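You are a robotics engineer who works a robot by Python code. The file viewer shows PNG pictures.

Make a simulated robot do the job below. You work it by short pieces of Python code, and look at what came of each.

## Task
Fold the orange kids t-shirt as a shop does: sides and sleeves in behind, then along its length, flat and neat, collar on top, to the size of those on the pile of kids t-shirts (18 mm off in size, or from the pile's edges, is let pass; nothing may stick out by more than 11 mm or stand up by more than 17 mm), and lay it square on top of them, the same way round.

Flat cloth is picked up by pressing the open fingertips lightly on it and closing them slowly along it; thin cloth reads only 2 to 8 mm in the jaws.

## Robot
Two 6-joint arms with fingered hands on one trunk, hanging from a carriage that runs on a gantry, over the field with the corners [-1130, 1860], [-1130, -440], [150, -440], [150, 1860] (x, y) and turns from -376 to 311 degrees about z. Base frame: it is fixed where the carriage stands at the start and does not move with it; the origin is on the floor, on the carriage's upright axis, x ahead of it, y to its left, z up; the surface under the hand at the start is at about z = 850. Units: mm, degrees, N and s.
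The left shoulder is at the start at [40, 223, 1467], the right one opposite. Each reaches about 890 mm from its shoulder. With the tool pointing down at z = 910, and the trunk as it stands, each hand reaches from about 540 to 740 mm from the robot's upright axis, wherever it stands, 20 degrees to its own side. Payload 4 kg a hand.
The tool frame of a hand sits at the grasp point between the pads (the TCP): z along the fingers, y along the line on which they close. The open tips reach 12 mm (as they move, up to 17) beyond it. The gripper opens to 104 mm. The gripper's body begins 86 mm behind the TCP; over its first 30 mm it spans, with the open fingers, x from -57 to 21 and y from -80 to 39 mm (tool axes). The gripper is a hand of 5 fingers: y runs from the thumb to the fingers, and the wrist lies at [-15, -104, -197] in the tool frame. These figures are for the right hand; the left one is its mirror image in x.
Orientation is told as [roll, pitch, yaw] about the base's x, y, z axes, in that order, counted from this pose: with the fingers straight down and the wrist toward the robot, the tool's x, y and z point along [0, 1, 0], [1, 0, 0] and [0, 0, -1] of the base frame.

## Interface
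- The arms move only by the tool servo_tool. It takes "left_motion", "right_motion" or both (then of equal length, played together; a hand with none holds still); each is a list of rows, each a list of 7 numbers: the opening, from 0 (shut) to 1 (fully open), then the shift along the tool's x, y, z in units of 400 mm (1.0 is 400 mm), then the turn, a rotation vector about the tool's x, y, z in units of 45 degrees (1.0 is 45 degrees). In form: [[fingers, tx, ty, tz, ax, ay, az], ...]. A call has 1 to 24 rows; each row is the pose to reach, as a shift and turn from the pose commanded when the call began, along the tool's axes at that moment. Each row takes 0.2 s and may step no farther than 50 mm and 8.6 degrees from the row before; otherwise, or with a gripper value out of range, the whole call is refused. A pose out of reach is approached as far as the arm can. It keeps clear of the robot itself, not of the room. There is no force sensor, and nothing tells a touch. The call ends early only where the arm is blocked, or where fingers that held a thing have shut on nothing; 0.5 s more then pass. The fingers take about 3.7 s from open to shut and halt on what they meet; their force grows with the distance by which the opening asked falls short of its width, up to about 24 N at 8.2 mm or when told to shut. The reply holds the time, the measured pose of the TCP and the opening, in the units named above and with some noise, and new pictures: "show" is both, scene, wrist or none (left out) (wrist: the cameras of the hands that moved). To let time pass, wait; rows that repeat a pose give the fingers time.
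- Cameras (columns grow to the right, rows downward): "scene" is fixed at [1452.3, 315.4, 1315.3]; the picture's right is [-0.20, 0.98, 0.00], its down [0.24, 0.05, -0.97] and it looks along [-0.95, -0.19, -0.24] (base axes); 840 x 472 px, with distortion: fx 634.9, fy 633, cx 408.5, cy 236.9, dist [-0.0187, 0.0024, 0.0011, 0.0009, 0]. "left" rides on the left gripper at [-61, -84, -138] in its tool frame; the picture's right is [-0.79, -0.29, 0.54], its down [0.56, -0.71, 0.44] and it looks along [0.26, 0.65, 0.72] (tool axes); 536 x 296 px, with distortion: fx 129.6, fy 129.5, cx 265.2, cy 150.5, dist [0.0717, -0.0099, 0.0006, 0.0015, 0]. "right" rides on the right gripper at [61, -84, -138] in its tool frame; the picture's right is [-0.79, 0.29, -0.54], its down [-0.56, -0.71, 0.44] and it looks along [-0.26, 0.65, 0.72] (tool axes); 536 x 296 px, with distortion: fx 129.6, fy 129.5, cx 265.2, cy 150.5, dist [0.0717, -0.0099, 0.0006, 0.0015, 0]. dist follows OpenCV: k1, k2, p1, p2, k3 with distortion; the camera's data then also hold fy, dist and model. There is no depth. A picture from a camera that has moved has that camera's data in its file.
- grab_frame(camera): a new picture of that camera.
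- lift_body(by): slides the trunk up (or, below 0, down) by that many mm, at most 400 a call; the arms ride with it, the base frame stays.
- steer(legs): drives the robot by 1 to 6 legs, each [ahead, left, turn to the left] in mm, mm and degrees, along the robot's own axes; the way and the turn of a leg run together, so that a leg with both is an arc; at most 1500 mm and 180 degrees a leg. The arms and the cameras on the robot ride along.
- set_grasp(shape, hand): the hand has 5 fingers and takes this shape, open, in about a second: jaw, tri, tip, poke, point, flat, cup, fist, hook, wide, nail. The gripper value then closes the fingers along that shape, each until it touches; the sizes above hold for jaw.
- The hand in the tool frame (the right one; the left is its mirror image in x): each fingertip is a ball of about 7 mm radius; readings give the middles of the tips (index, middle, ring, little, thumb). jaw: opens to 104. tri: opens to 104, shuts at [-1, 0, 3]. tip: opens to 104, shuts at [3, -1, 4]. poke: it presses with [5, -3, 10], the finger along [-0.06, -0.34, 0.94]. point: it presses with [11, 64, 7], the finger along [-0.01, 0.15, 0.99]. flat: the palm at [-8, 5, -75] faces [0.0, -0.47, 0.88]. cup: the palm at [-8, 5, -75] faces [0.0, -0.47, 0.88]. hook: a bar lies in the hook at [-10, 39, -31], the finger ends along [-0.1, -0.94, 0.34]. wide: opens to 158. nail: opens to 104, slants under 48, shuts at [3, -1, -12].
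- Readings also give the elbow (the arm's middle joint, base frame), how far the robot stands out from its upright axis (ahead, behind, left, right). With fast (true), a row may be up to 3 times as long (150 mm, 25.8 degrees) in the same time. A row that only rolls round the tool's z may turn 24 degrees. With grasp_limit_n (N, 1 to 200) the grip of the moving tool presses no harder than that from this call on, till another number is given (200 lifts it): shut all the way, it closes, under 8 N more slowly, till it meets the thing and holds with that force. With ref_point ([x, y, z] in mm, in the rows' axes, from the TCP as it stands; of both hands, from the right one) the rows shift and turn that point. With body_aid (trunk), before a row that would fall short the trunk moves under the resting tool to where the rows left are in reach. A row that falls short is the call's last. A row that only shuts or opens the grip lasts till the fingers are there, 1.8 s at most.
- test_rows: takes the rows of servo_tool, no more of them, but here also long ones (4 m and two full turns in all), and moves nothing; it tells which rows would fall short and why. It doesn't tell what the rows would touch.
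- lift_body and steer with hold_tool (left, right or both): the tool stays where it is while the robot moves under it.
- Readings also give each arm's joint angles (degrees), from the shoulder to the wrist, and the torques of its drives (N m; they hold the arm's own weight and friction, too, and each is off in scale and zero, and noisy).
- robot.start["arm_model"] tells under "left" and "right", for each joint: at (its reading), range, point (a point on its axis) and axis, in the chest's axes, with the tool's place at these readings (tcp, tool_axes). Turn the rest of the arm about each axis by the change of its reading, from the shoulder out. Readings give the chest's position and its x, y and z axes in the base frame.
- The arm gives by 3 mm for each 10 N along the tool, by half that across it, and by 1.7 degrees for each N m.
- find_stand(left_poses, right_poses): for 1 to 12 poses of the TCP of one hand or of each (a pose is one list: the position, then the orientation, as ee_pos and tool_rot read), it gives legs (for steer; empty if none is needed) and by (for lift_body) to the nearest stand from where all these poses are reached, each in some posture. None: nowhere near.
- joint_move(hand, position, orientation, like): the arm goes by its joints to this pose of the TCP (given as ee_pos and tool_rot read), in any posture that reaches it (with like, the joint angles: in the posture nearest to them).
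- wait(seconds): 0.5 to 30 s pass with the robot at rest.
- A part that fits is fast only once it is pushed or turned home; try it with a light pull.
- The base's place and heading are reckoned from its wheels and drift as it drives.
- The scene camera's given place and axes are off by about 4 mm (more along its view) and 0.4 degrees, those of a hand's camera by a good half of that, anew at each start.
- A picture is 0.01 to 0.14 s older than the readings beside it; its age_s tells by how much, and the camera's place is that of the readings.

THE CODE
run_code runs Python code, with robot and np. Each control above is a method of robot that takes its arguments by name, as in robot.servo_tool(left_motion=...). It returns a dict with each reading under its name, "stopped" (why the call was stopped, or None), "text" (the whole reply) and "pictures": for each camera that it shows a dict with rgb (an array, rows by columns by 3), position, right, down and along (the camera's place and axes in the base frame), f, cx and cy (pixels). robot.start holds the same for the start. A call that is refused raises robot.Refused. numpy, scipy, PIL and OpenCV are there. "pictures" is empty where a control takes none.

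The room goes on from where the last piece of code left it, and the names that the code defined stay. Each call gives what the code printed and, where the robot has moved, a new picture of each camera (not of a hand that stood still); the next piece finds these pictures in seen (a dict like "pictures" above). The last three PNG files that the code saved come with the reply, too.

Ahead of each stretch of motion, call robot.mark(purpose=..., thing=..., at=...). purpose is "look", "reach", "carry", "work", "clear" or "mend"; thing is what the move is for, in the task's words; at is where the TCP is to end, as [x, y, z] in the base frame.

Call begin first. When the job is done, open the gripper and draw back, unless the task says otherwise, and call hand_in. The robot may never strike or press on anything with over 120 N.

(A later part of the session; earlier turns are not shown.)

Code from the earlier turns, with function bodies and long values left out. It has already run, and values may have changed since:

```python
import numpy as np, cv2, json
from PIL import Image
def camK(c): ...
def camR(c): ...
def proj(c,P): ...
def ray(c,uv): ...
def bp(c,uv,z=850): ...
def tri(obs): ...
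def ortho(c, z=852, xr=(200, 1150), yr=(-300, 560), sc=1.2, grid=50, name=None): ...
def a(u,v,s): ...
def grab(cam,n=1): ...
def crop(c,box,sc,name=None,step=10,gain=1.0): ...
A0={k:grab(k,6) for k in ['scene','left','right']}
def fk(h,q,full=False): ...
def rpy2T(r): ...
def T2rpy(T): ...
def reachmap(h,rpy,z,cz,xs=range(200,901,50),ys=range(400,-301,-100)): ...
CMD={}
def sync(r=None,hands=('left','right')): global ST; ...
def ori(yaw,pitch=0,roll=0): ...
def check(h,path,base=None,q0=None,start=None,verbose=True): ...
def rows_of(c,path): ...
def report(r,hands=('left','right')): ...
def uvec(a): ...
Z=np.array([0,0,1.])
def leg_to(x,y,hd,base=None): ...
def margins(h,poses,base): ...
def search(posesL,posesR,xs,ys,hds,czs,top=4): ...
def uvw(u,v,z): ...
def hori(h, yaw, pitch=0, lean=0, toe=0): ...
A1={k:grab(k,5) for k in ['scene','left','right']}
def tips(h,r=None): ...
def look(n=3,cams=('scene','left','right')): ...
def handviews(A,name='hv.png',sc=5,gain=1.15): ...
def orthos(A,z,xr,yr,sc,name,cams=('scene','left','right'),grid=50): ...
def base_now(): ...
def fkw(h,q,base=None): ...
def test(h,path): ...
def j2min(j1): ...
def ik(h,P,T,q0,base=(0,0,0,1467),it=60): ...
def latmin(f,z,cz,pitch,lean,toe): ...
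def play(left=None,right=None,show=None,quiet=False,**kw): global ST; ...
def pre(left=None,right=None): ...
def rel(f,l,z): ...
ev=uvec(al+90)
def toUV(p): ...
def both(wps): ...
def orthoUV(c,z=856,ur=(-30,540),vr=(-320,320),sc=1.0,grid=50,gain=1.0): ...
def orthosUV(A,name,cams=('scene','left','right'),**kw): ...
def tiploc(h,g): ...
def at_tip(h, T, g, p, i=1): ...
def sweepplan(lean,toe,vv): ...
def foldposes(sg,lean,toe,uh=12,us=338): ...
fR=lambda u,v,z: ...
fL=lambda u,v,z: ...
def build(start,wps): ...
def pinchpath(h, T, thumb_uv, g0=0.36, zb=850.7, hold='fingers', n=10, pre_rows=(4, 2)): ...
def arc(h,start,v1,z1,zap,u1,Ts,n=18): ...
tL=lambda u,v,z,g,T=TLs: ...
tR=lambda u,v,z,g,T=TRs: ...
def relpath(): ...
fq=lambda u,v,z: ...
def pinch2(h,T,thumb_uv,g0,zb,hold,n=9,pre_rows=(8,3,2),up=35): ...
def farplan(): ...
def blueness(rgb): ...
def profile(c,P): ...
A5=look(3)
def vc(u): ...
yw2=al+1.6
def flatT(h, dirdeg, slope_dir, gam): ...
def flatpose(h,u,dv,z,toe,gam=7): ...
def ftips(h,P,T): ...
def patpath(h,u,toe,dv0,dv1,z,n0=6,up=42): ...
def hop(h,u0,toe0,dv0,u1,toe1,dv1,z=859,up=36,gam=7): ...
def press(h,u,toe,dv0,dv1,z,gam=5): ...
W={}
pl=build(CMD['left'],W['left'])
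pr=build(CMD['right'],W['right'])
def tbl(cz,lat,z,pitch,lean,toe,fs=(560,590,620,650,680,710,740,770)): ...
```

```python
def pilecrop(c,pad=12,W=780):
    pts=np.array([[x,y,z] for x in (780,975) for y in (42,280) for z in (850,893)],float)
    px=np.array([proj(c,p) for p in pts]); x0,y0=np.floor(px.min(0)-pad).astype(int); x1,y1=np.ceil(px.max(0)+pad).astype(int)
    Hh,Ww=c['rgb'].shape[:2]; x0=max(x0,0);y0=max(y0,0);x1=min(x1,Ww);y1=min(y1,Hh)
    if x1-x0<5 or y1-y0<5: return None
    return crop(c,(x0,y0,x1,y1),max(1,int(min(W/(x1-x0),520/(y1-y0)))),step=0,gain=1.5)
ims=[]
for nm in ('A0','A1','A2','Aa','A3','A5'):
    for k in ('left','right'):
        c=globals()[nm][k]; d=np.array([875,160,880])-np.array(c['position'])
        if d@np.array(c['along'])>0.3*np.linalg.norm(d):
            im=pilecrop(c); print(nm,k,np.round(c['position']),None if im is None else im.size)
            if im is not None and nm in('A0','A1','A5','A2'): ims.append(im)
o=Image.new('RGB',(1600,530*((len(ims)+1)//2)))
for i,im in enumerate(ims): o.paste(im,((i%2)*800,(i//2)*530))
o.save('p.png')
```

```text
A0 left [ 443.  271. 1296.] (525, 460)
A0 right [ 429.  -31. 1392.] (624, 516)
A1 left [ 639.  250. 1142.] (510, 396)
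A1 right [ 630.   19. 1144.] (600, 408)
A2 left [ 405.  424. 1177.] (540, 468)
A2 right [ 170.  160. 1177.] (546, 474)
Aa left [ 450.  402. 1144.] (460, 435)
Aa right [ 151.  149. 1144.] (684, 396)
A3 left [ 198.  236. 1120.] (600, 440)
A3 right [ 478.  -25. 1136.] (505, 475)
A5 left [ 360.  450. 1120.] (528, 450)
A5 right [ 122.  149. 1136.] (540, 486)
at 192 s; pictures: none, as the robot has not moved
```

View p.png

```text
The path p.png is not an absolute path, it should start with `/`. Maybe you meant /p.png?
```

```python
import os; print(os.getcwd())
o=Image.new('RGB',(1600,1100))
for i,(nm,k) in enumerate((('A1','left'),('A1','right'),('Aa','left'),('A0','left'))):
    im=pilecrop(globals()[nm][k]); s=min(800/im.width,550/im.height); o.paste(im.resize((int(im.width*s),int(im.height*s)),Image.BICUBIC),((i%2)*800,(i//2)*550))
o.save('pile2.png')
```

```text
/workdir/runs/start0
at 192 s; pictures: pile2.png
```

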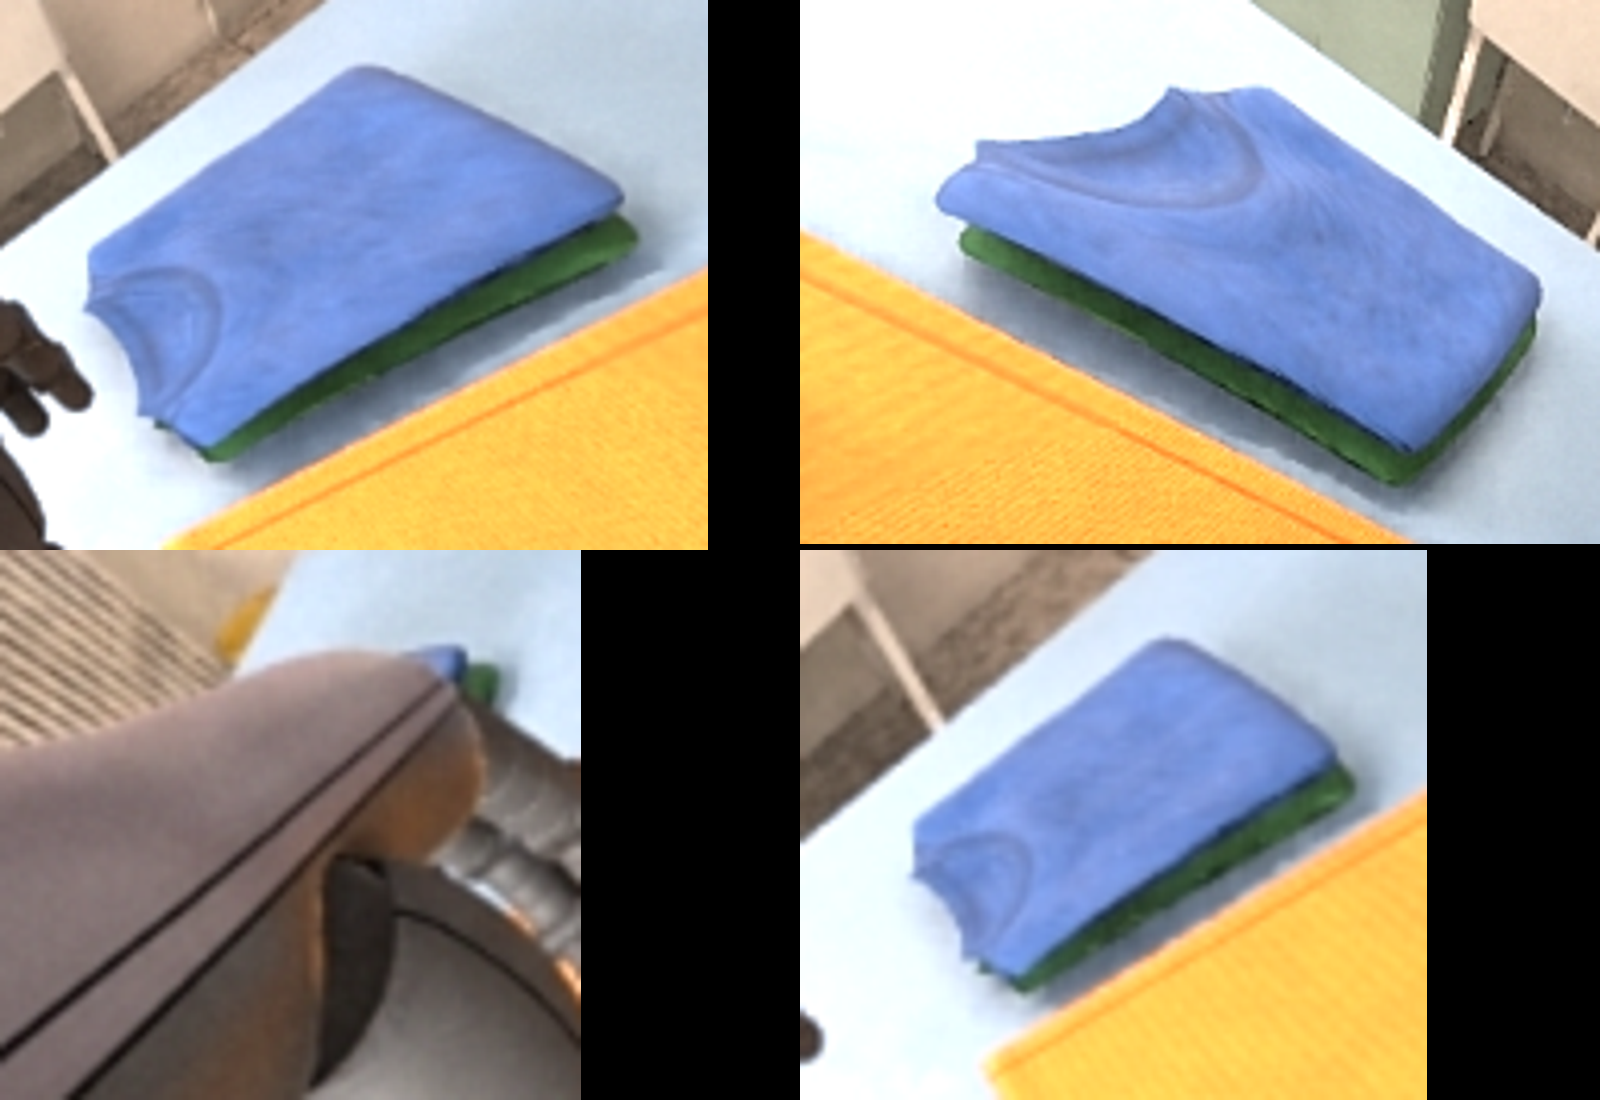

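```python
def relpose(h,f,lat,z,pitch,lean,toe,b=None):
    b=b or base_now(); sg=1 if h=='left' else -1; c,s_=np.cos(np.radians(b[2])),np.sin(np.radians(b[2]))
    return np.array([b[0]+c*f-s_*sg*lat,b[1]+s_*f+c*sg*lat,z]),hori(h,b[2],pitch,lean,toe)
robot.mark(purpose="reach",thing="hem of the orange kids t-shirt",at=[float(x) for x in uvw(5,58,862)])
W={}
for h in ('left','right'):
    Pa,Ta=flatpose(h,62,88,885,52,7)
    Pb,Tb=relpose(h,500,125,900,10,3,40); Pc,Tc=relpose(h,620,105,960,-5,10,20)
    W[h]=[(2,Pa,Ta,1.0),(4,Pb,Tb,1.0),(5,Pc,Tc,1.0)]
pl=build(CMD['left'],W['left']); pr=build(CMD['right'],W['right'])
if pre(pl,pr):
    r=play(pl,pr)
    r=robot.set_grasp(shape='jaw',hand='left'); r=robot.set_grasp(shape='jaw',hand='right'); sync(r); report(r)
    A6=look(3); orthosUV(A6,'o.png',z=858,ur=(-80,520),vr=(-180,180),sc=1.5,grid=50); crop(A6['scene'],(270,270,600,430),5,'s.png',step=0,gain=1.1)
```

```text
left: rows 11 margin -0.4 at 7 q=[ 20. -12.   0. 101.  13. -87. -26.] err 0.0 step 43.9mm 5.1deg dq 8.0 elbow z 973
right: rows 11 margin -0.4 at 7 q=[ 20. -12.   0. 101.  13. -87. -26.] err 0.0 step 48.4mm 5.1deg dq 9.2 elbow z 975
left hand would fall short row 8, 9, 10, 11 (row 8: the arm would meet the robot's body; short by 34.0 mm and 5.0 degrees; another posture of the arm reaches the last pose; with body_aid the robot looks for a place from which the rows are in reach)
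at 192 s; pictures: scene
```

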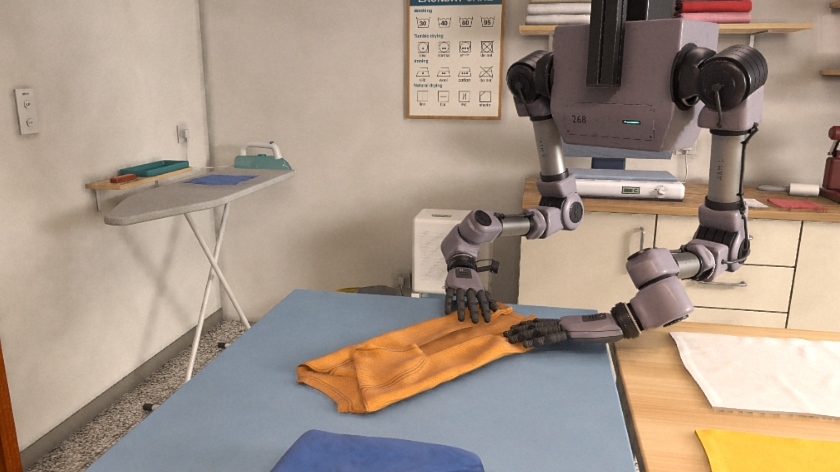

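```python
W={}
for h in ('left','right'):
    Pa,Ta=flatpose(h,62,88,885,52,7)
    Pb,Tb=relpose(h,500,150,900,10,3,45); Pc,Tc=relpose(h,635,115,960,-5,10,20)
    W[h]=[(2,Pa,Ta,1.0),(5,Pb,Tb,1.0),(5,Pc,Tc,1.0)]
pl=build(CMD['left'],W['left']); pr=build(CMD['right'],W['right'])
if pre(pl,pr):
    r=play(pl,pr)
    r=robot.set_grasp(shape='jaw',hand='left'); r=robot.set_grasp(shape='jaw',hand='right'); sync(r); report(r)
    A6=look(3); orthosUV(A6,'o.png',z=858,ur=(-80,520),vr=(-180,180),sc=1.5,grid=50); crop(A6['scene'],(270,270,600,430),5,'s.png',step=0,gain=1.1)
```

```text
left: rows 12 margin 5.1 at 8 q=[ 21.  -7.   0. 100.  20. -88. -27.] err 0.0 step 36.0mm 5.9deg dq 7.9 elbow z 970
right: rows 12 margin 3.5 at 2 q=[-18.  -7.   0. 124.  38. -69. -58.] err 0.0 step 39.3mm 5.9deg dq 7.7 elbow z 971
t 195.1 stopped None base [-12.3, 497.8, -35.9] chest 1315.2
  left [570.7, 217.1, 960.0] [-9.7, 5.0, -55.8] w 95.8 dev [ 0.1  0.8 -0. ] q [37.5, -12.2, 0.0, 78.5, 5.8, -87.1, -9.9]
  right [435.0, 30.4, 960.1] [9.9, 5.1, -16.1] w 95.8 dev [-0.1 -0.   0.1] q [37.6, -12.1, 0.0, 78.3, 6.2, -87.2, -10.0]
t 196.9 stopped None base [-12.3, 497.7, -35.9] chest 1315.2
  left [570.8, 216.9, 960.0] [-9.7, 4.9, -55.9] w 99.2 dev [0. 0. 0.] q [37.4, -12.2, 0.0, 78.5, 5.8, -87.1, -10.0]
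  right [434.9, 30.4, 959.8] [9.9, 5.0, -16.0] w 99.9 dev [0. 0. 0.] q [37.6, -12.1, 0.0, 78.3, 6.2, -87.2, -10.1]
at 197 s; pictures: scene, right, left, o.png, s.png
```

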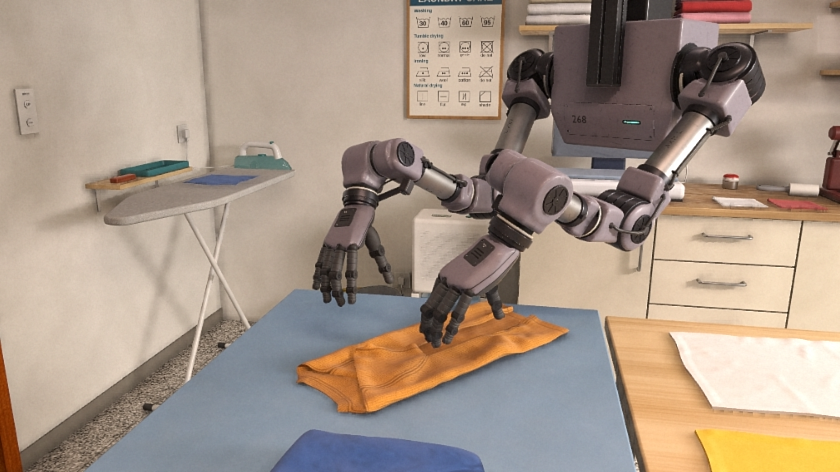

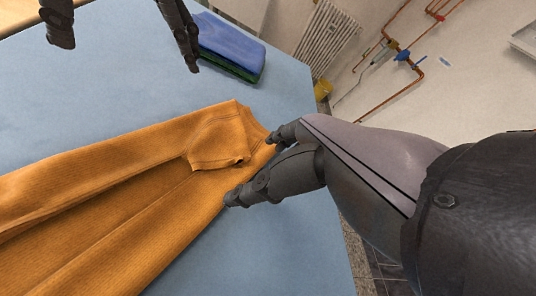

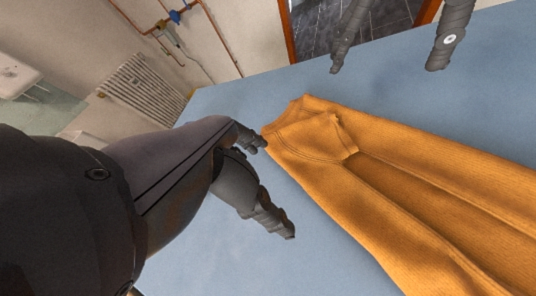

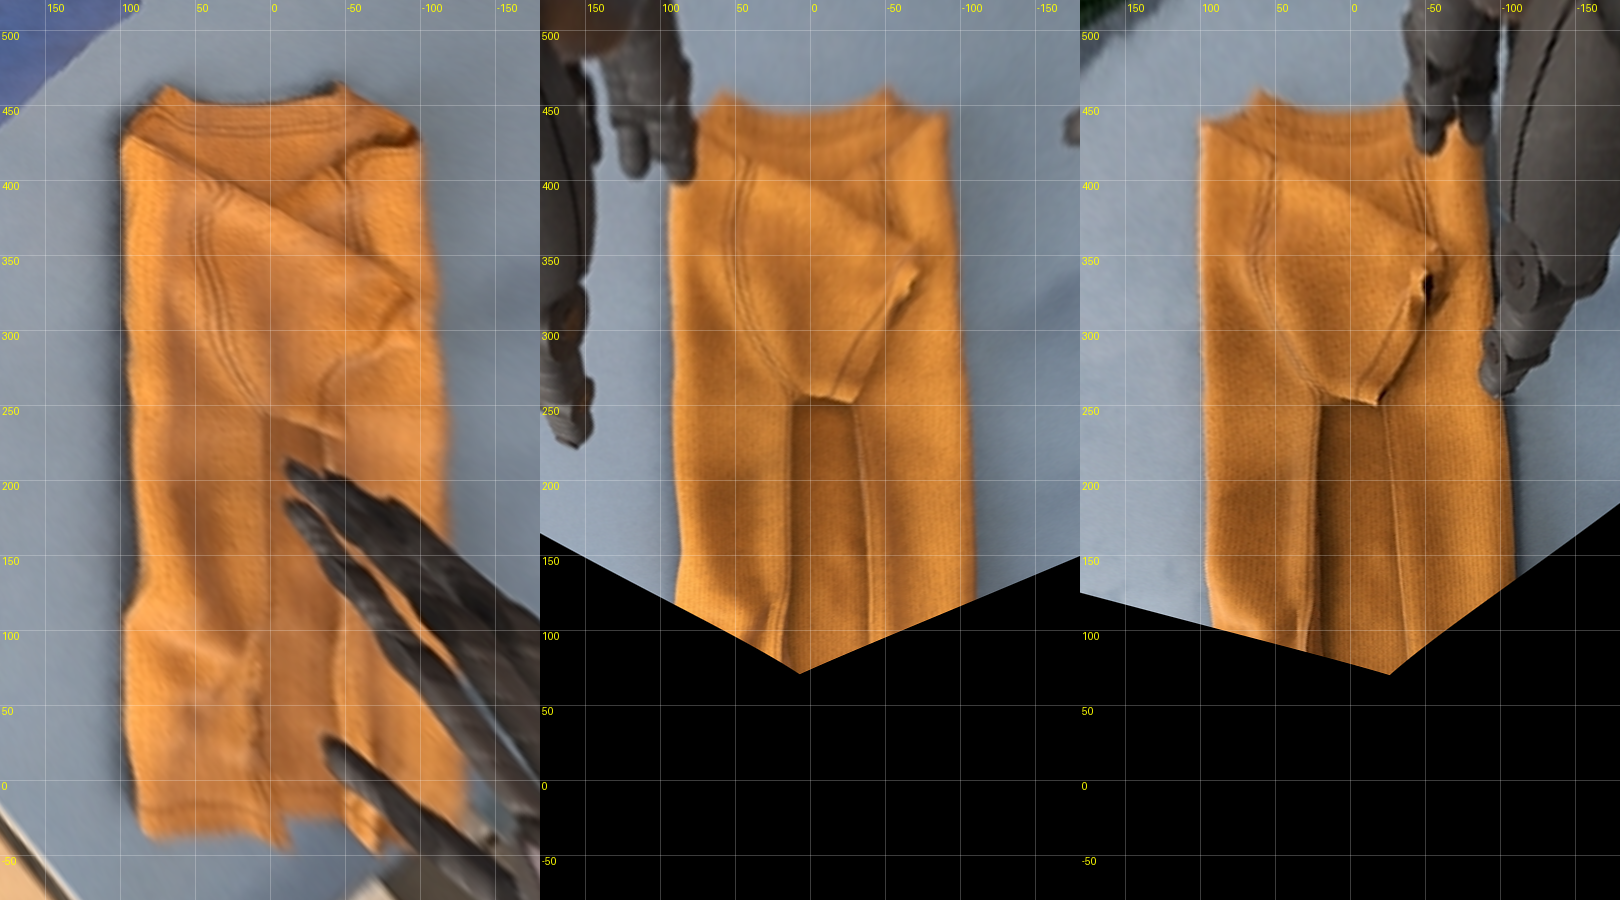

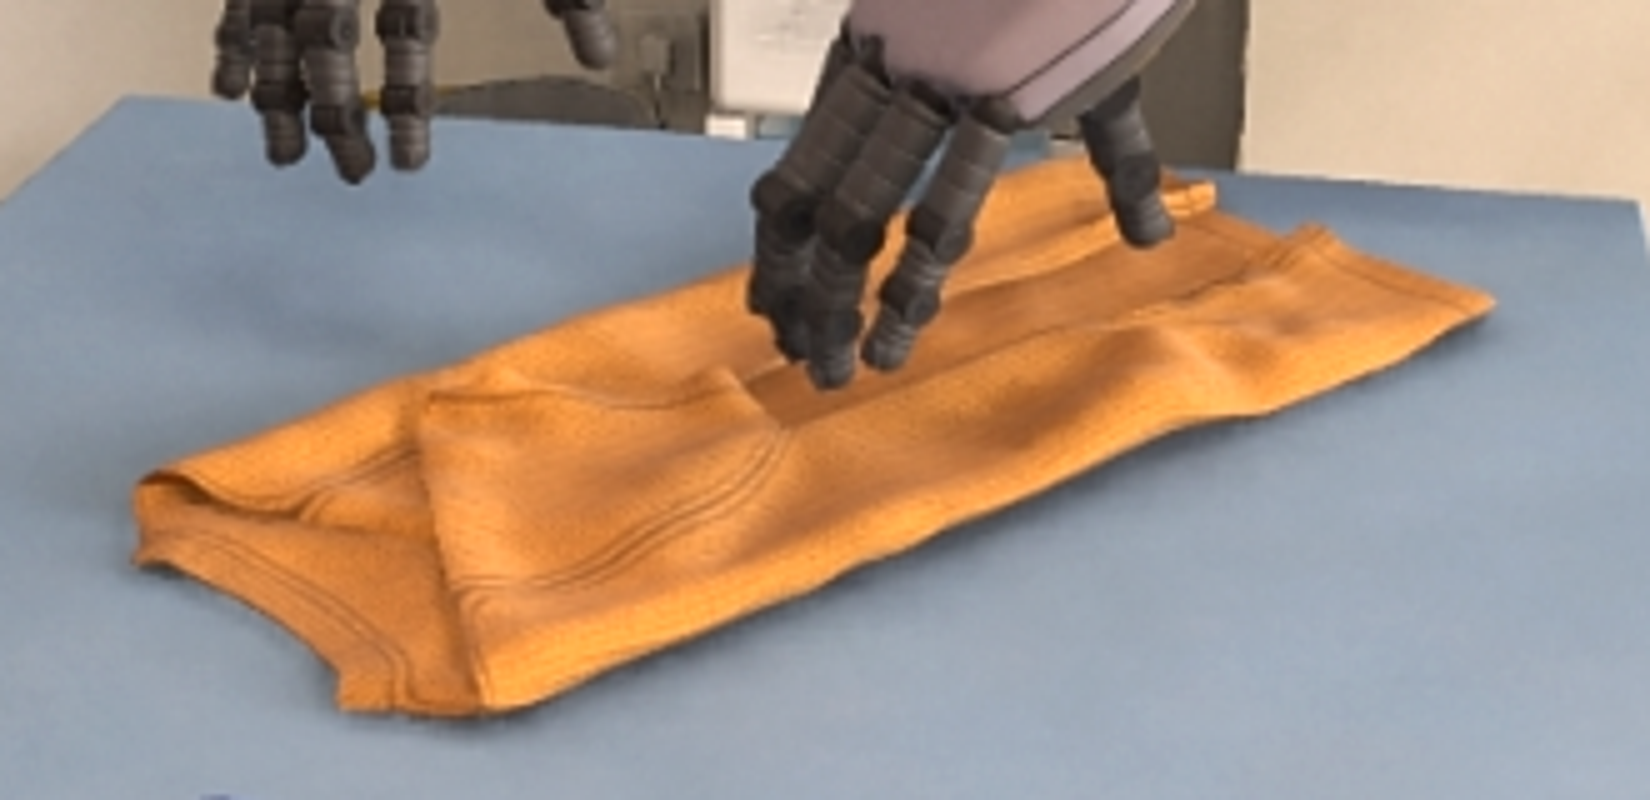

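```python
I=[ortho(c,z=881,xr=(740,1020),yr=(0,310),sc=1.7,grid=20) for c in (A1['left'],A1['right'],A6['right'],A0['left'],A0['right'],A6['scene'])]
W_,H_=I[0].size; o=Image.new('RGB',(3*W_,2*H_))
for i,im in enumerate(I): o.paste(Image.fromarray(np.clip(np.array(im).astype(float)*1.3,0,255).astype(np.uint8)),((i%3)*W_,(i//3)*H_))
o.save('pile3.png')
```

```text
at 197 s; pictures: pile3.png
```

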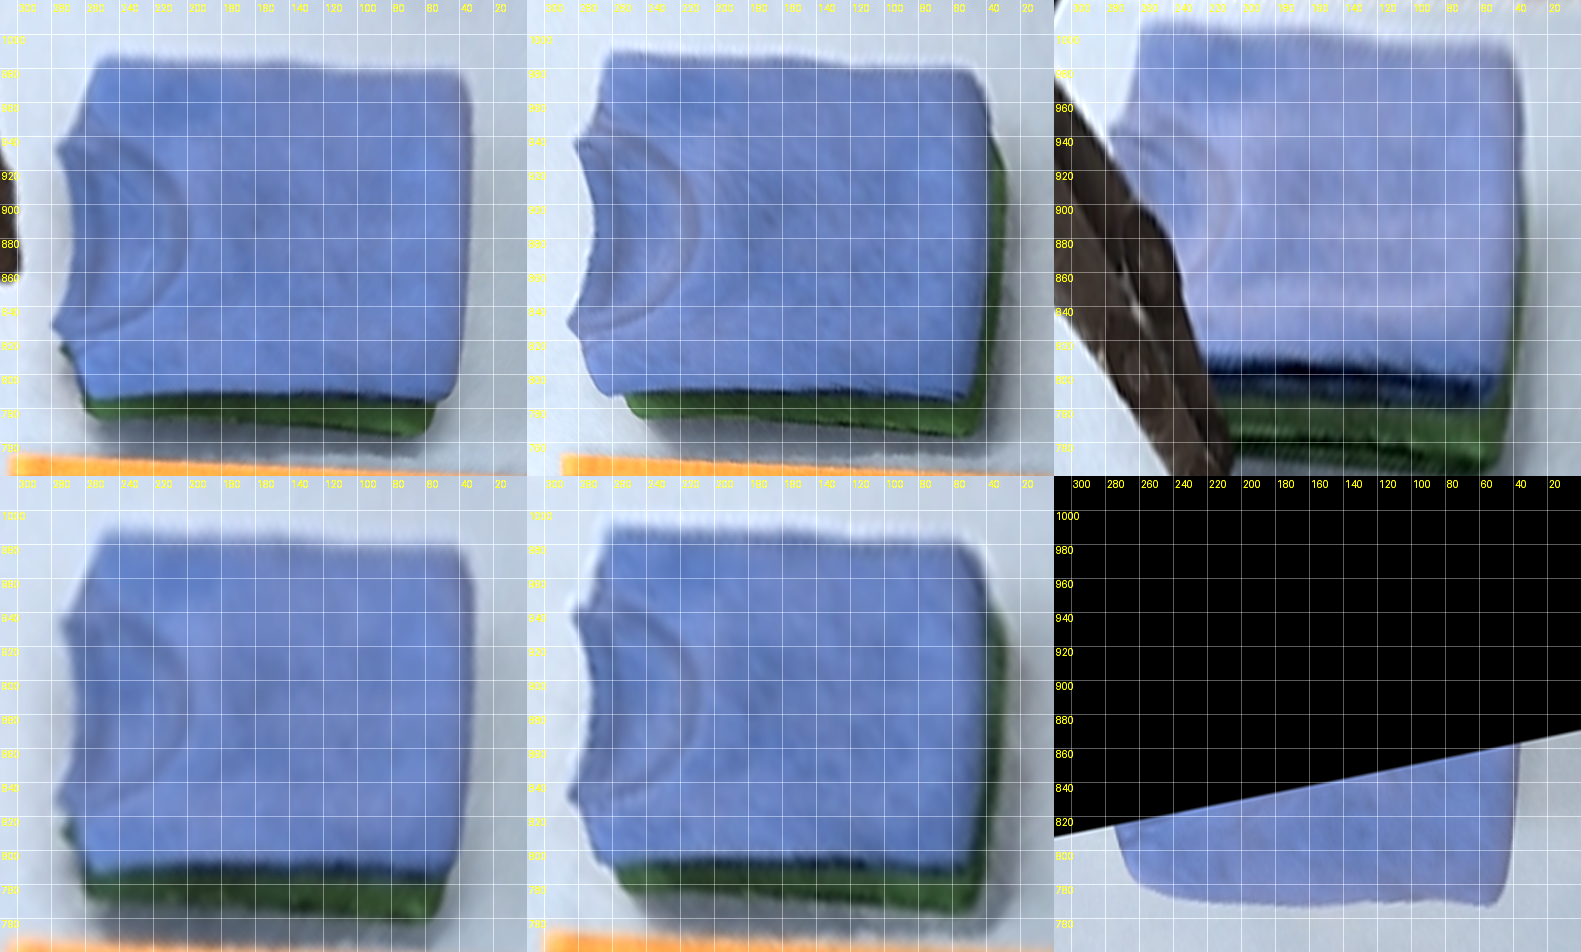

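```python
for z in (860,885,985):
    for o in ((-5,10,18),(0,15,8)):
        tbl(1260,67,z,*o,fs=(630,650,670,690,710,730,750))
b2=uvw(14-655,vc(14-655),0); print(b2,leg_to(b2[0],b2[1],yw2))
robot.mark(purpose="reach",thing="hem of the orange kids t-shirt",at=[float(x) for x in uvw(5,58,862)])
r=robot.steer(legs=[leg_to(b2[0],b2[1],yw2)]); sync(r); report(r); b=base_now(); print(b,toUV(np.array([b[0],b[1],0])))
A7=look(3); orthosUV(A7,'o.png',z=856,ur=(-100,520),vr=(-180,180),sc=1.5,grid=50)
```

```text
1260 67 860 (-5, 10, 18) 630:-0/0/q4=73,q6=-78 650:2/0/q4=66,q6=-75 670:5/0/q4=59,q6=-72 690:7/0/q4=51,q6=-68 710:9/0/q4=40,q6=-63 730:10/0/q4=19,q6=-53 750:11/21/q4=22,q6=-54
1260 67 860 (0, 15, 8) 630:-3/0/q4=79,q6=-72 650:-0/0/q4=73,q6=-70 670:2/0/q4=67,q6=-67 690:4/0/q4=60,q6=-64 710:7/0/q4=52,q6=-61 730:10/0/q4=41,q6=-56 750:11/0/q4=24,q6=-47
1260 67 885 (-5, 10, 18) 630:-0/0/q4=75,q6=-82 650:2/0/q4=69,q6=-79 670:4/0/q4=62,q6=-76 690:7/0/q4=54,q6=-72 710:9/0/q4=45,q6=-68 730:10/0/q4=30,q6=-61 750:11/14/q4=22,q6=-56
1260 67 885 (0, 15, 8) 630:-3/0/q4=82,q6=-76 650:-1/0/q4=76,q6=-74 670:2/0/q4=70,q6=-71 690:4/0/q4=63,q6=-68 710:7/0/q4=56,q6=-65 730:9/0/q4=46,q6=-60 750:10/0/q4=33,q6=-54
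1260 67 985 (-5, 10, 18) 630:0/0/q4=82,q6=-96 650:3/0/q4=77,q6=-93 670:5/0/q4=70,q6=-90 690:7/0/q4=63,q6=-86 710:8/0/q4=55,q6=-82 730:9/0/q4=45,q6=-77 750:10/0/q4=30,q6=-69
1260 67 985 (0, 15, 8) 630:-3/0/q4=89,q6=-90 650:-0/0/q4=84,q6=-88 670:2/0/q4=78,q6=-85 690:5/0/q4=72,q6=-82 710:7/0/q4=65,q6=-79 730:8/0/q4=57,q6=-75 750:9/0/q4=48,q6=-70
[-228.16523689  693.41947273    0.        ] [-292.0074324363644, 24.262790771194936, -2.316182569293005]
t 199.1 stopped None base [-221.5, 692.2, -38.1] chest 1315.2
  left [343.7, 386.6, 959.9] [-9.7, 4.9, -58.3] w 99.2 dev [0. 0. 0.] q [37.4, -12.2, 0.0, 78.5, 5.8, -87.1, -10.0]
  right [200.3, 206.0, 959.8] [9.9, 5.0, -18.4] w 98.8 dev [0. 0. 0.] q [37.6, -12.1, 0.0, 78.3, 6.2, -87.2, -10.1]
(-225.3, 690.9, -38.44684703582817, 1315.2) [-637.18561535  -28.2947273     0.        ]
at 199 s; pictures: scene, right, left, o.png
```

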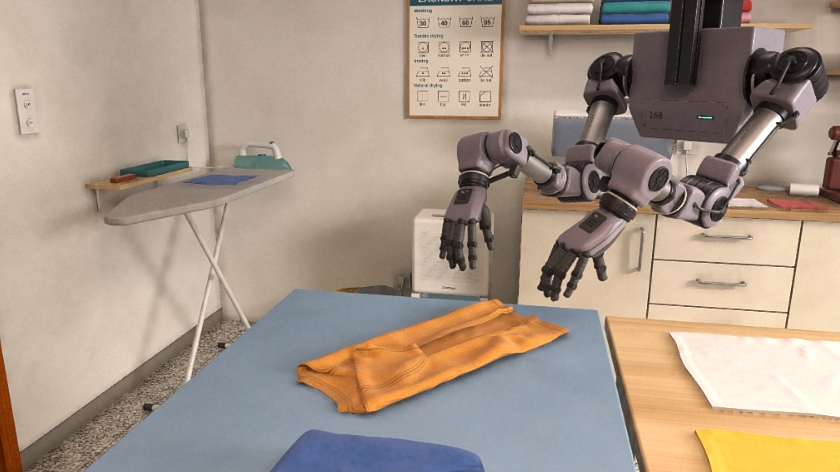

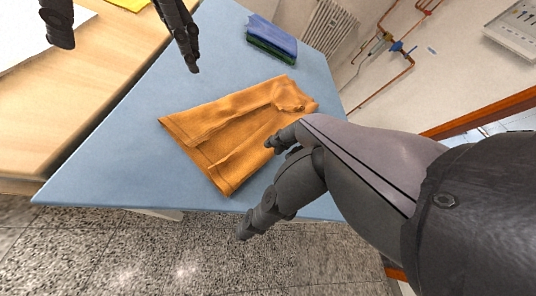

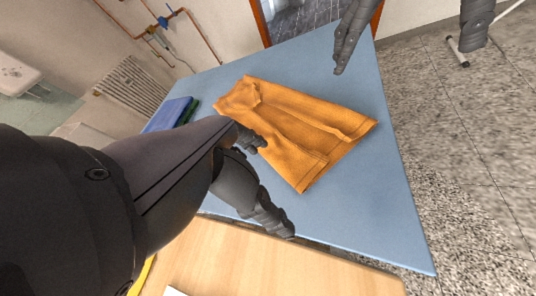

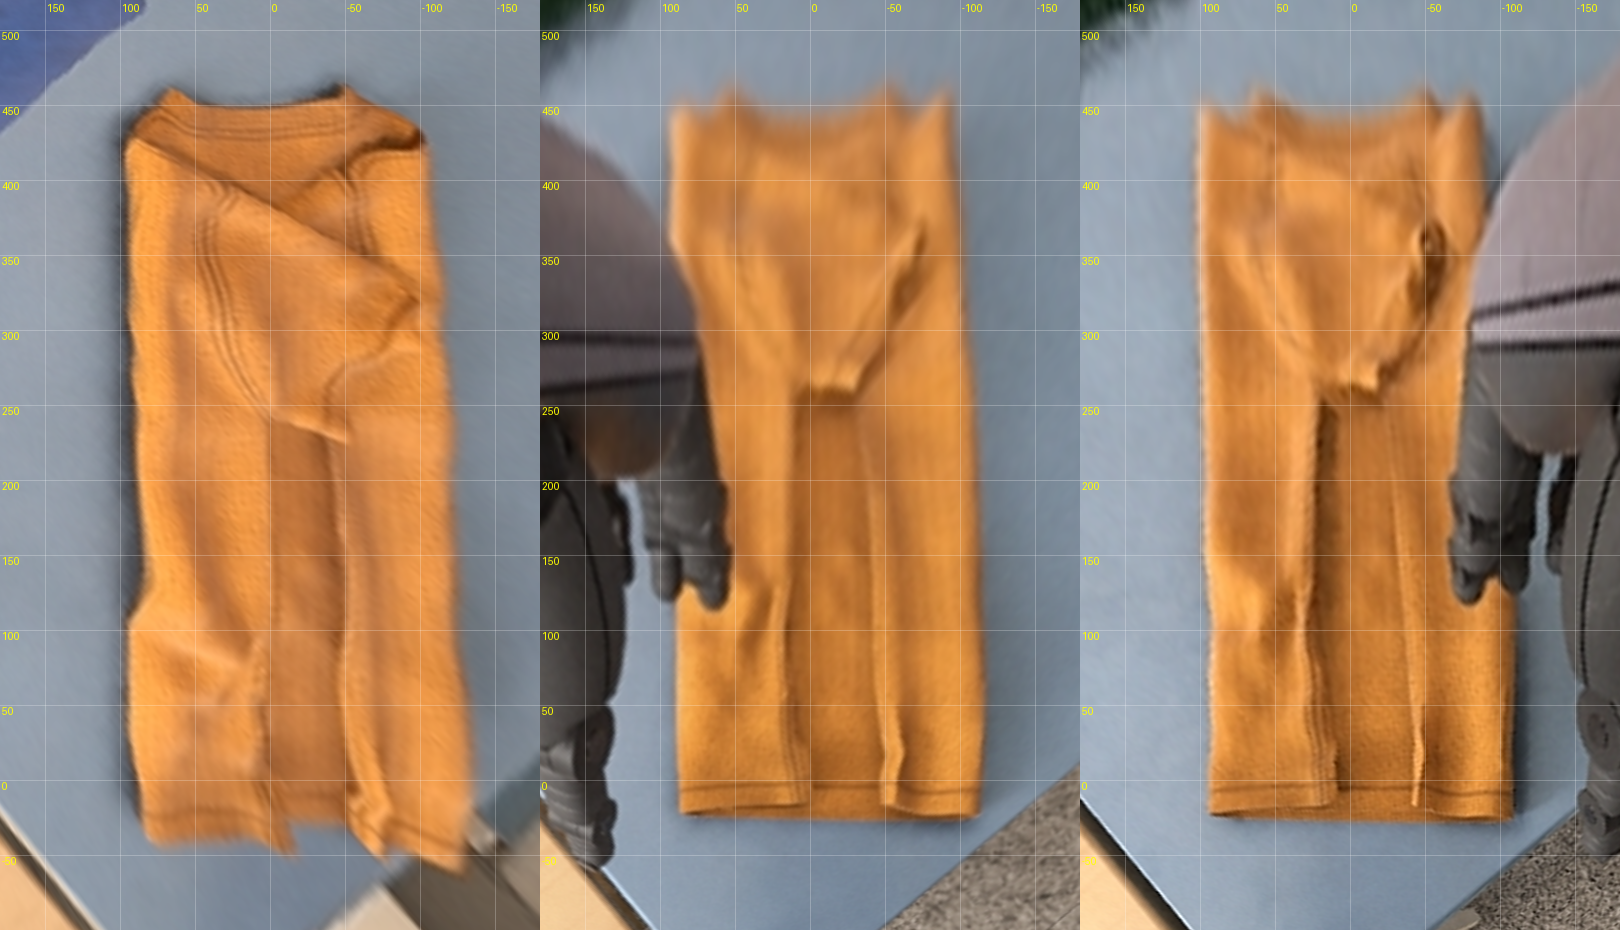

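```python
def pinch3(h,T,thumb,g0,zt,zf,n=11,hold=2):
    W=tiploc(h,g0)@T.T; P0=np.array(thumb,float)-W[4]; F=P0+W[1]; out=[]
    def pose(g):
        W=tiploc(h,g)@T.T; P=F-W[1]; P[2]=max(zt+7-W[4,2],zf+7-W[:3,2].min()); return P
    for k in range(1,n+hold+1):
        g=g0*max(0,1-k/n); out.append((pose(max(g,0.05)),T,g))
    return pose(g0),out
r=robot.lift_body(by=-55); sync(r)
Tp={h:hori(h,yw2,-9,9,20) for h in ('left','right')}; g0=0.45
TH={'left':uvw(-35,66,0),'right':uvw(-39.5,-87,0)}
DN={};CL={}
for h in ('left','right'):
    P0,CL[h]=pinch3(h,Tp[h],TH[h],g0,850,853)
    DN[h]=build(CMD[h],[(8,P0+Z*24,Tp[h],0.55),(3,P0+Z*6,Tp[h],g0),(2,P0,Tp[h],g0)])
    for nm,(P,T,g) in (('open',DN[h][-1]),('shut',CL[h][-1])):
        print(h,nm,toUV(P).round(1),[toUV(P+T@t-Z*7).round(0).tolist() for t in tiploc(h,max(g,0.05))])
pre(DN['left']+CL['left'],DN['right']+CL['right'])
```

```text
left open [ -5.3  56.6 869.8] [[20.0, 39.0, 855.0], [25.0, 57.0, 853.0], [32.0, 74.0, 853.0], [41.0, 95.0, 862.0], [-35.0, 66.0, 865.0]]
left shut [ 14.1  50.5 866.9] [[20.0, 41.0, 855.0], [25.0, 57.0, 853.0], [30.0, 73.0, 854.0], [40.0, 91.0, 863.0], [5.0, 53.0, 859.0]]
right open [-10.4 -76.  869.8] [[14.0, -57.0, 855.0], [20.0, -74.0, 853.0], [28.0, -91.0, 853.0], [38.0, -112.0, 862.0], [-40.0, -87.0, 865.0]]
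right shut [  8.6 -68.8 866.9] [[14.0, -59.0, 855.0], [20.0, -74.0, 853.0], [26.0, -90.0, 854.0], [36.0, -108.0, 863.0], [0.0, -72.0, 859.0]]
left: rows 26 margin 1.2 at 7 q=[ 40. -18.   0.  71.  -1. -85.  -8.] err 0.0 step 8.3mm 0.5deg dq 1.2 elbow z 1014
right: rows 26 margin -0.1 at 7 q=[ 38. -19.   0.  73.  -2. -86.  -8.] err 0.0 step 8.9mm 0.5deg dq 1.4 elbow z 1013
at 200 s; pictures: scene, right, left
```

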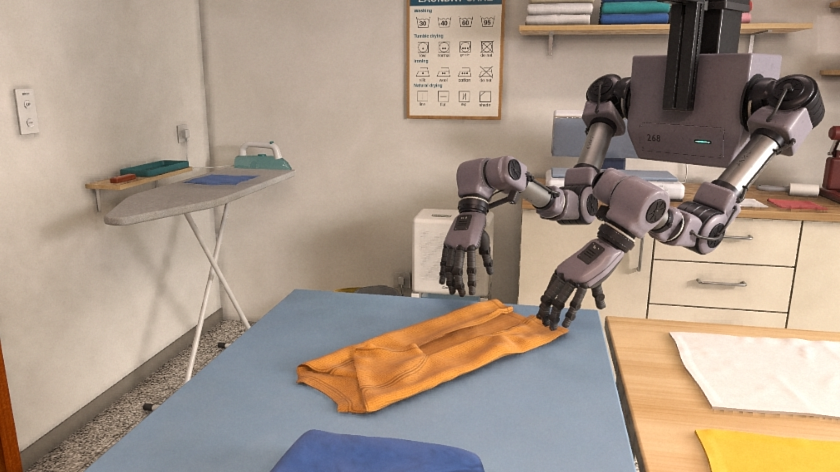

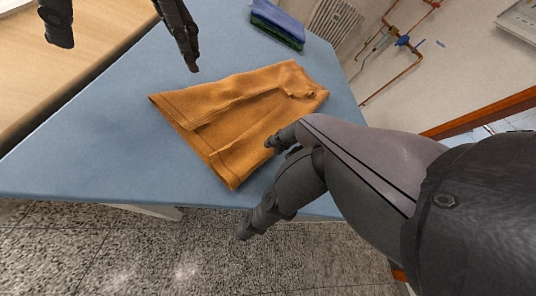

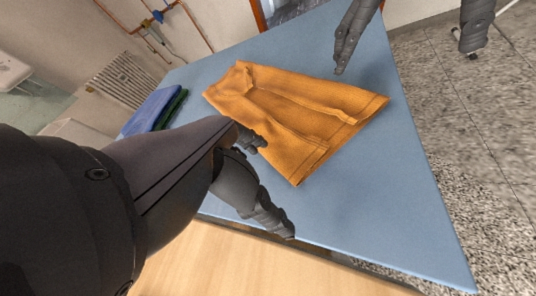

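```python
b=base_now()
for back in (0,35):
  bb=(b[0]-back*np.cos(np.radians(b[2])),b[1]-back*np.sin(np.radians(b[2])),b[2],b[3])
  for o in ((7,9,20),(7,9,30),(6,12,35),(6,9,40)):
    s=''
    for h in ('left','right'):
        T=hori(h,yw2,*o); th=TH[h]+uvec(0,1)*0 if False else TH[h]+ev*(1 if h=='left' else -1)*(o[2]-20)*0.9 if len(ev)==3 else None
        if th is None: th=TH[h]+np.r_[ev,0]*(1 if h=='left' else -1)*(o[2]-20)*0.9
        P0,cl=pinch3(h,T,th,0.46,850,853)
        m=check(h,[(P0,T,0)]+cl,base=bb,verbose=False)[0]; s+=f' {h} {m:.1f}'
    print(back,o,s,[toUV(P0+T@t-Z*7).round(0).tolist() for t in tiploc(h,0.46)],toUV(cl[-1][0]).round(0))
```

```text
0 (7, 9, 20)  left -2.7 right -4.2 [[15.0, -57.0, 858.0], [22.0, -74.0, 855.0], [30.0, -91.0, 856.0], [37.0, -113.0, 865.0], [-40.0, -87.0, 850.0]] [  9. -69. 864.]
0 (7, 9, 30)  left 1.8 right 0.3 [[9.0, -57.0, 858.0], [18.0, -72.0, 855.0], [30.0, -88.0, 856.0], [40.0, -108.0, 865.0], [-40.0, -96.0, 850.0]] [  5. -70. 864.]
0 (6, 12, 35)  left 5.7 right 4.3 [[5.0, -57.0, 857.0], [16.0, -72.0, 854.0], [29.0, -86.0, 853.0], [42.0, -105.0, 861.0], [-40.0, -101.0, 850.0]] [  3. -70. 865.]
0 (6, 9, 40)  left 6.0 right 4.6 [[1.0, -58.0, 857.0], [14.0, -71.0, 854.0], [27.0, -85.0, 855.0], [41.0, -103.0, 864.0], [-40.0, -105.0, 850.0]] [ -0. -71. 864.]
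35 (7, 9, 20)  left 1.7 right 0.3 [[15.0, -57.0, 858.0], [22.0, -74.0, 855.0], [30.0, -91.0, 856.0], [37.0, -113.0, 865.0], [-40.0, -87.0, 850.0]] [  9. -69. 864.]
35 (7, 9, 30)  left 5.7 right 4.4 [[9.0, -57.0, 858.0], [18.0, -72.0, 855.0], [30.0, -88.0, 856.0], [40.0, -108.0, 865.0], [-40.0, -96.0, 850.0]] [  5. -70. 864.]
35 (6, 12, 35)  left 9.3 right 8.1 [[5.0, -57.0, 857.0], [16.0, -72.0, 854.0], [29.0, -86.0, 853.0], [42.0, -105.0, 861.0], [-40.0, -101.0, 850.0]] [  3. -70. 865.]
35 (6, 9, 40)  left 9.6 right 8.3 [[1.0, -58.0, 857.0], [14.0, -71.0, 854.0], [27.0, -85.0, 855.0], [41.0, -103.0, 864.0], [-40.0, -105.0, 850.0]] [ -0. -71. 864.]
at 200 s; pictures: none, as the robot has not moved
```

```python
Tp={h:hori(h,yw2,7,11,26) for h in ('left','right')}; g0=0.48
TH={'left':uvw(-35,73,0),'right':uvw(-39.5,-95,0)}
DN={};CL={}
for h in ('left','right'):
    P0,CL[h]=pinch3(h,Tp[h],TH[h],g0,850,852.5)
    DN[h]=build(CMD[h],[(8,P0+Z*24,Tp[h],0.58),(3,P0+Z*6,Tp[h],g0),(2,P0,Tp[h],g0)])
    for nm,(P,T,g) in (('open',DN[h][-1]),('shut',CL[h][-1])):
        print(h,nm,toUV(P).round(1),[toUV(P+T@t-Z*7).round(0).tolist() for t in tiploc(h,max(g,0.05))])
if pre(DN['left']+CL['left'],DN['right']+CL['right']):
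    r=play(DN['left'],DN['right'],grasp_limit_n=12)
    for h in ('left','right'): print(h,[toUV(p-Z*7).round(0).tolist() for p in tips(h)])
    B=look(3); handviews(B); crop(B['scene'],(440,260,620,370),8,'s.png',step=0,gain=1.1)
```

```text
left open [ -5.9  60.4 863.8] [[19.0, 39.0, 858.0], [27.0, 56.0, 855.0], [36.0, 73.0, 855.0], [45.0, 94.0, 863.0], [-35.0, 73.0, 850.0]]
left shut [ 14.2  51.7 864.1] [[20.0, 41.0, 856.0], [27.0, 56.0, 852.0], [33.0, 71.0, 853.0], [43.0, 90.0, 861.0], [6.0, 55.0, 854.0]]
right open [-11.1 -80.8 863.8] [[13.0, -59.0, 858.0], [22.0, -74.0, 855.0], [32.0, -91.0, 855.0], [41.0, -112.0, 863.0], [-40.0, -95.0, 850.0]]
right shut [  8.4 -70.9 864.1] [[14.0, -60.0, 856.0], [22.0, -74.0, 852.0], [29.0, -89.0, 853.0], [39.0, -108.0, 861.0], [1.0, -74.0, 854.0]]
left: rows 26 margin 1.3 at 7 q=[ 31. -15.   0.  83.  12. -77. -18.] err 0.0 step 7.9mm 1.7deg dq 1.5 elbow z 986
right: rows 26 margin -0.0 at 7 q=[ 29. -16.   0.  85.  11. -77. -19.] err 0.0 step 8.2mm 1.7deg dq 1.4 elbow z 982
t 203.4 stopped None base [-221.9, 692.7, -38.1] chest 1260.3
  left [315.8, 352.8, 865.9] [-11.1, -6.9, -64.1] w 50.7 dev [ 0.5 -0.2  2.1] q [29.8, -14.4, 0.0, 80.6, 12.3, -73.2, -19.1]
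  right [221.1, 248.0, 866.2] [11.1, -6.8, -12.4] w 50.0 dev [ 0.6 -0.2  2.4] q [28.5, -14.9, 0.0, 82.8, 11.9, -74.4, -19.5]
left [[20.0, 39.0, 860.0], [27.0, 55.0, 857.0], [35.0, 73.0, 858.0], [44.0, 94.0, 864.0], [-37.0, 73.0, 852.0]]
right [[14.0, -58.0, 861.0], [22.0, -74.0, 857.0], [32.0, -91.0, 858.0], [41.0, -112.0, 865.0], [-40.0, -94.0, 852.0]]
at 203 s; pictures: scene, right, left, hv.png, s.png
```

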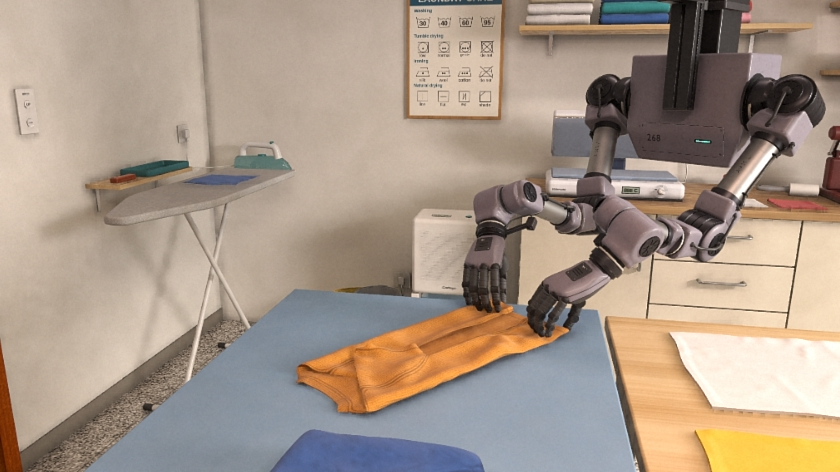

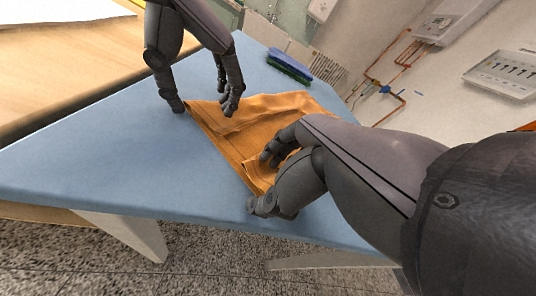

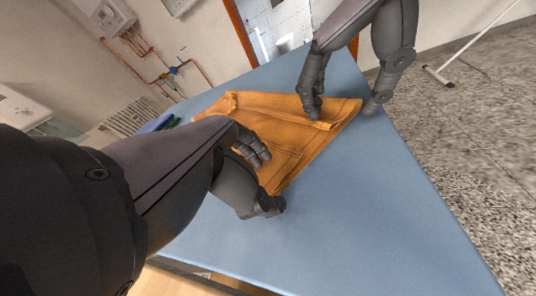

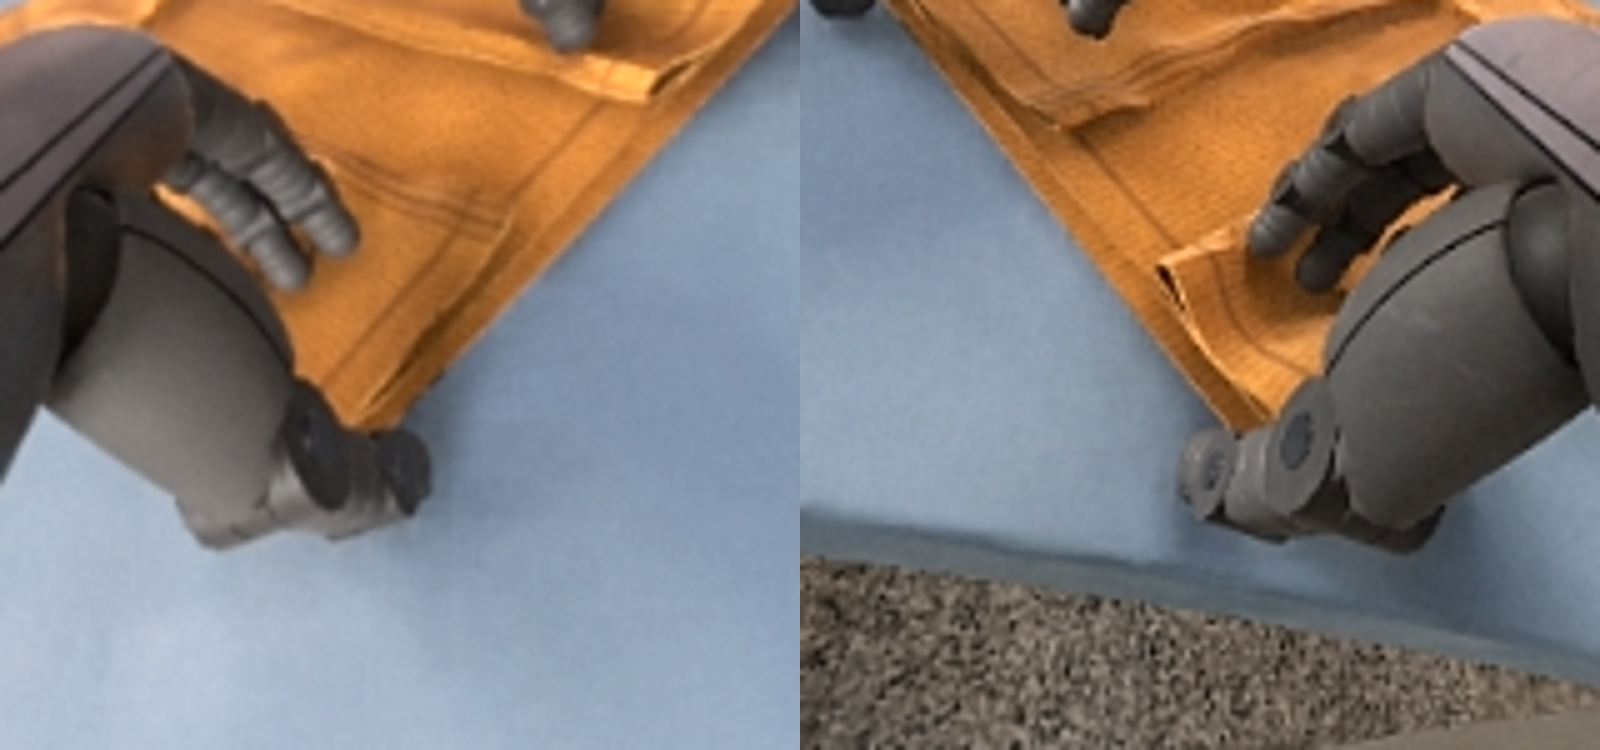

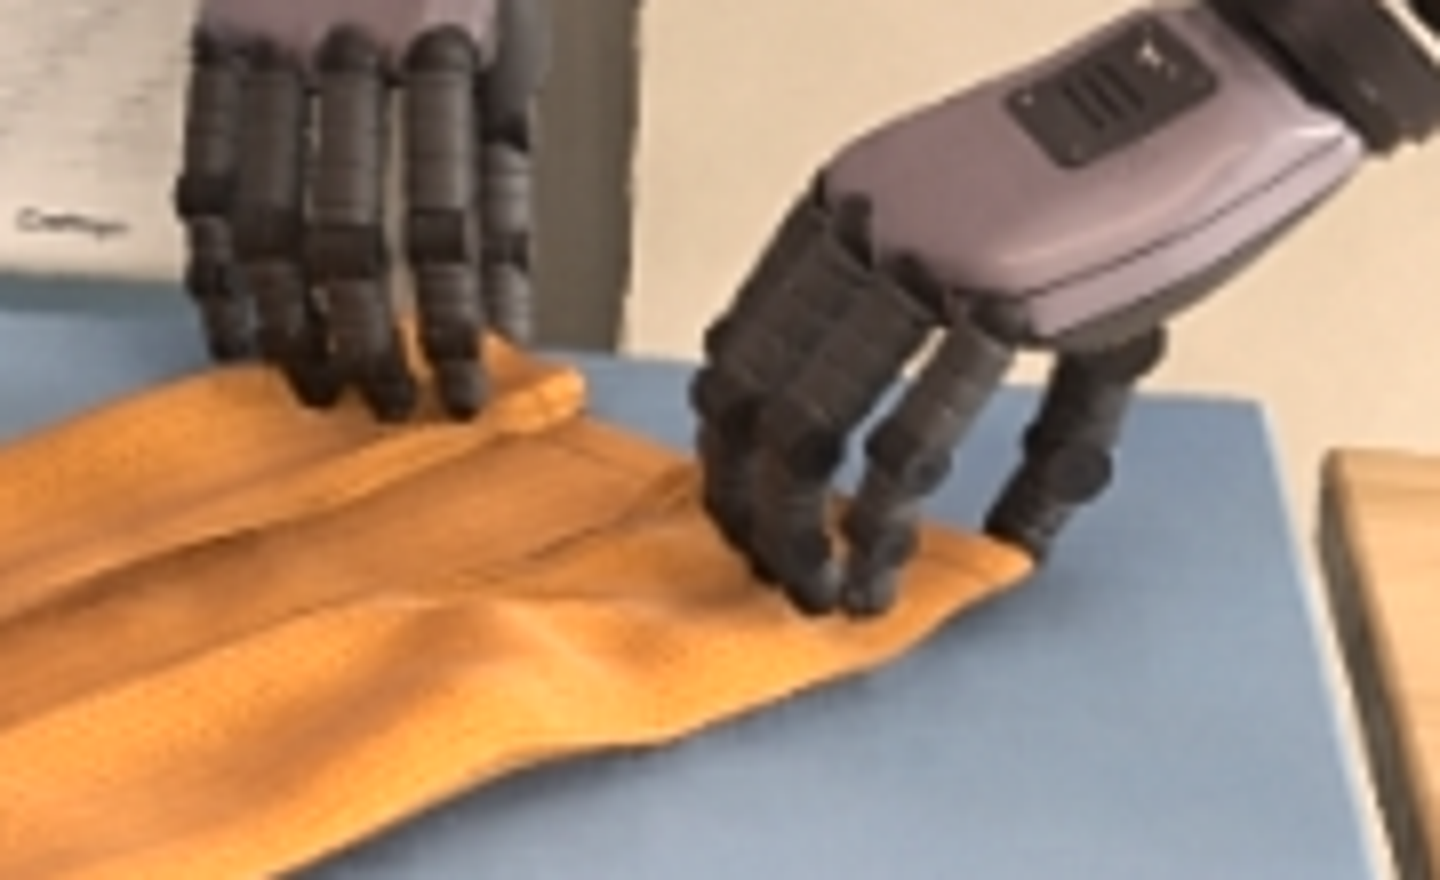

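```python
robot.mark(purpose="work",thing="hem of the orange kids t-shirt, fold it up to the shoulders",at=[float(x) for x in uvw(407,62,885)])
r=play(CL['left'],CL['right'],grasp_limit_n=12)
for h in ('left','right'): print(h,[toUV(p-Z*7).round(0).tolist() for p in tips(h)])
B=look(3); handviews(B); crop(B['scene'],(440,260,620,370),8,'s.png',step=0,gain=1.1)
```

```text
t 206.7 stopped None base [-221.8, 692.6, -38.1] chest 1260.2
  left [325.5, 332.6, 864.6] [-11.0, -7.2, -64.1] w 10.4 dev [ 0.4 -0.9  0.5] q [33.3, -14.6, 0.0, 74.3, 12.3, -69.9, -19.0]
  right [242.7, 243.1, 865.4] [11.0, -7.1, -12.3] w 8.1 dev [ 0.9 -0.2  1.3] q [31.8, -15.1, 0.0, 76.9, 11.9, -71.3, -19.4]
left [[22.0, 41.0, 857.0], [30.0, 55.0, 854.0], [33.0, 71.0, 853.0], [41.0, 90.0, 862.0], [9.0, 52.0, 857.0]]
right [[15.0, -60.0, 856.0], [23.0, -74.0, 855.0], [28.0, -90.0, 854.0], [37.0, -108.0, 862.0], [4.0, -71.0, 858.0]]
at 207 s; pictures: scene, right, left, hv.png, s.png
```

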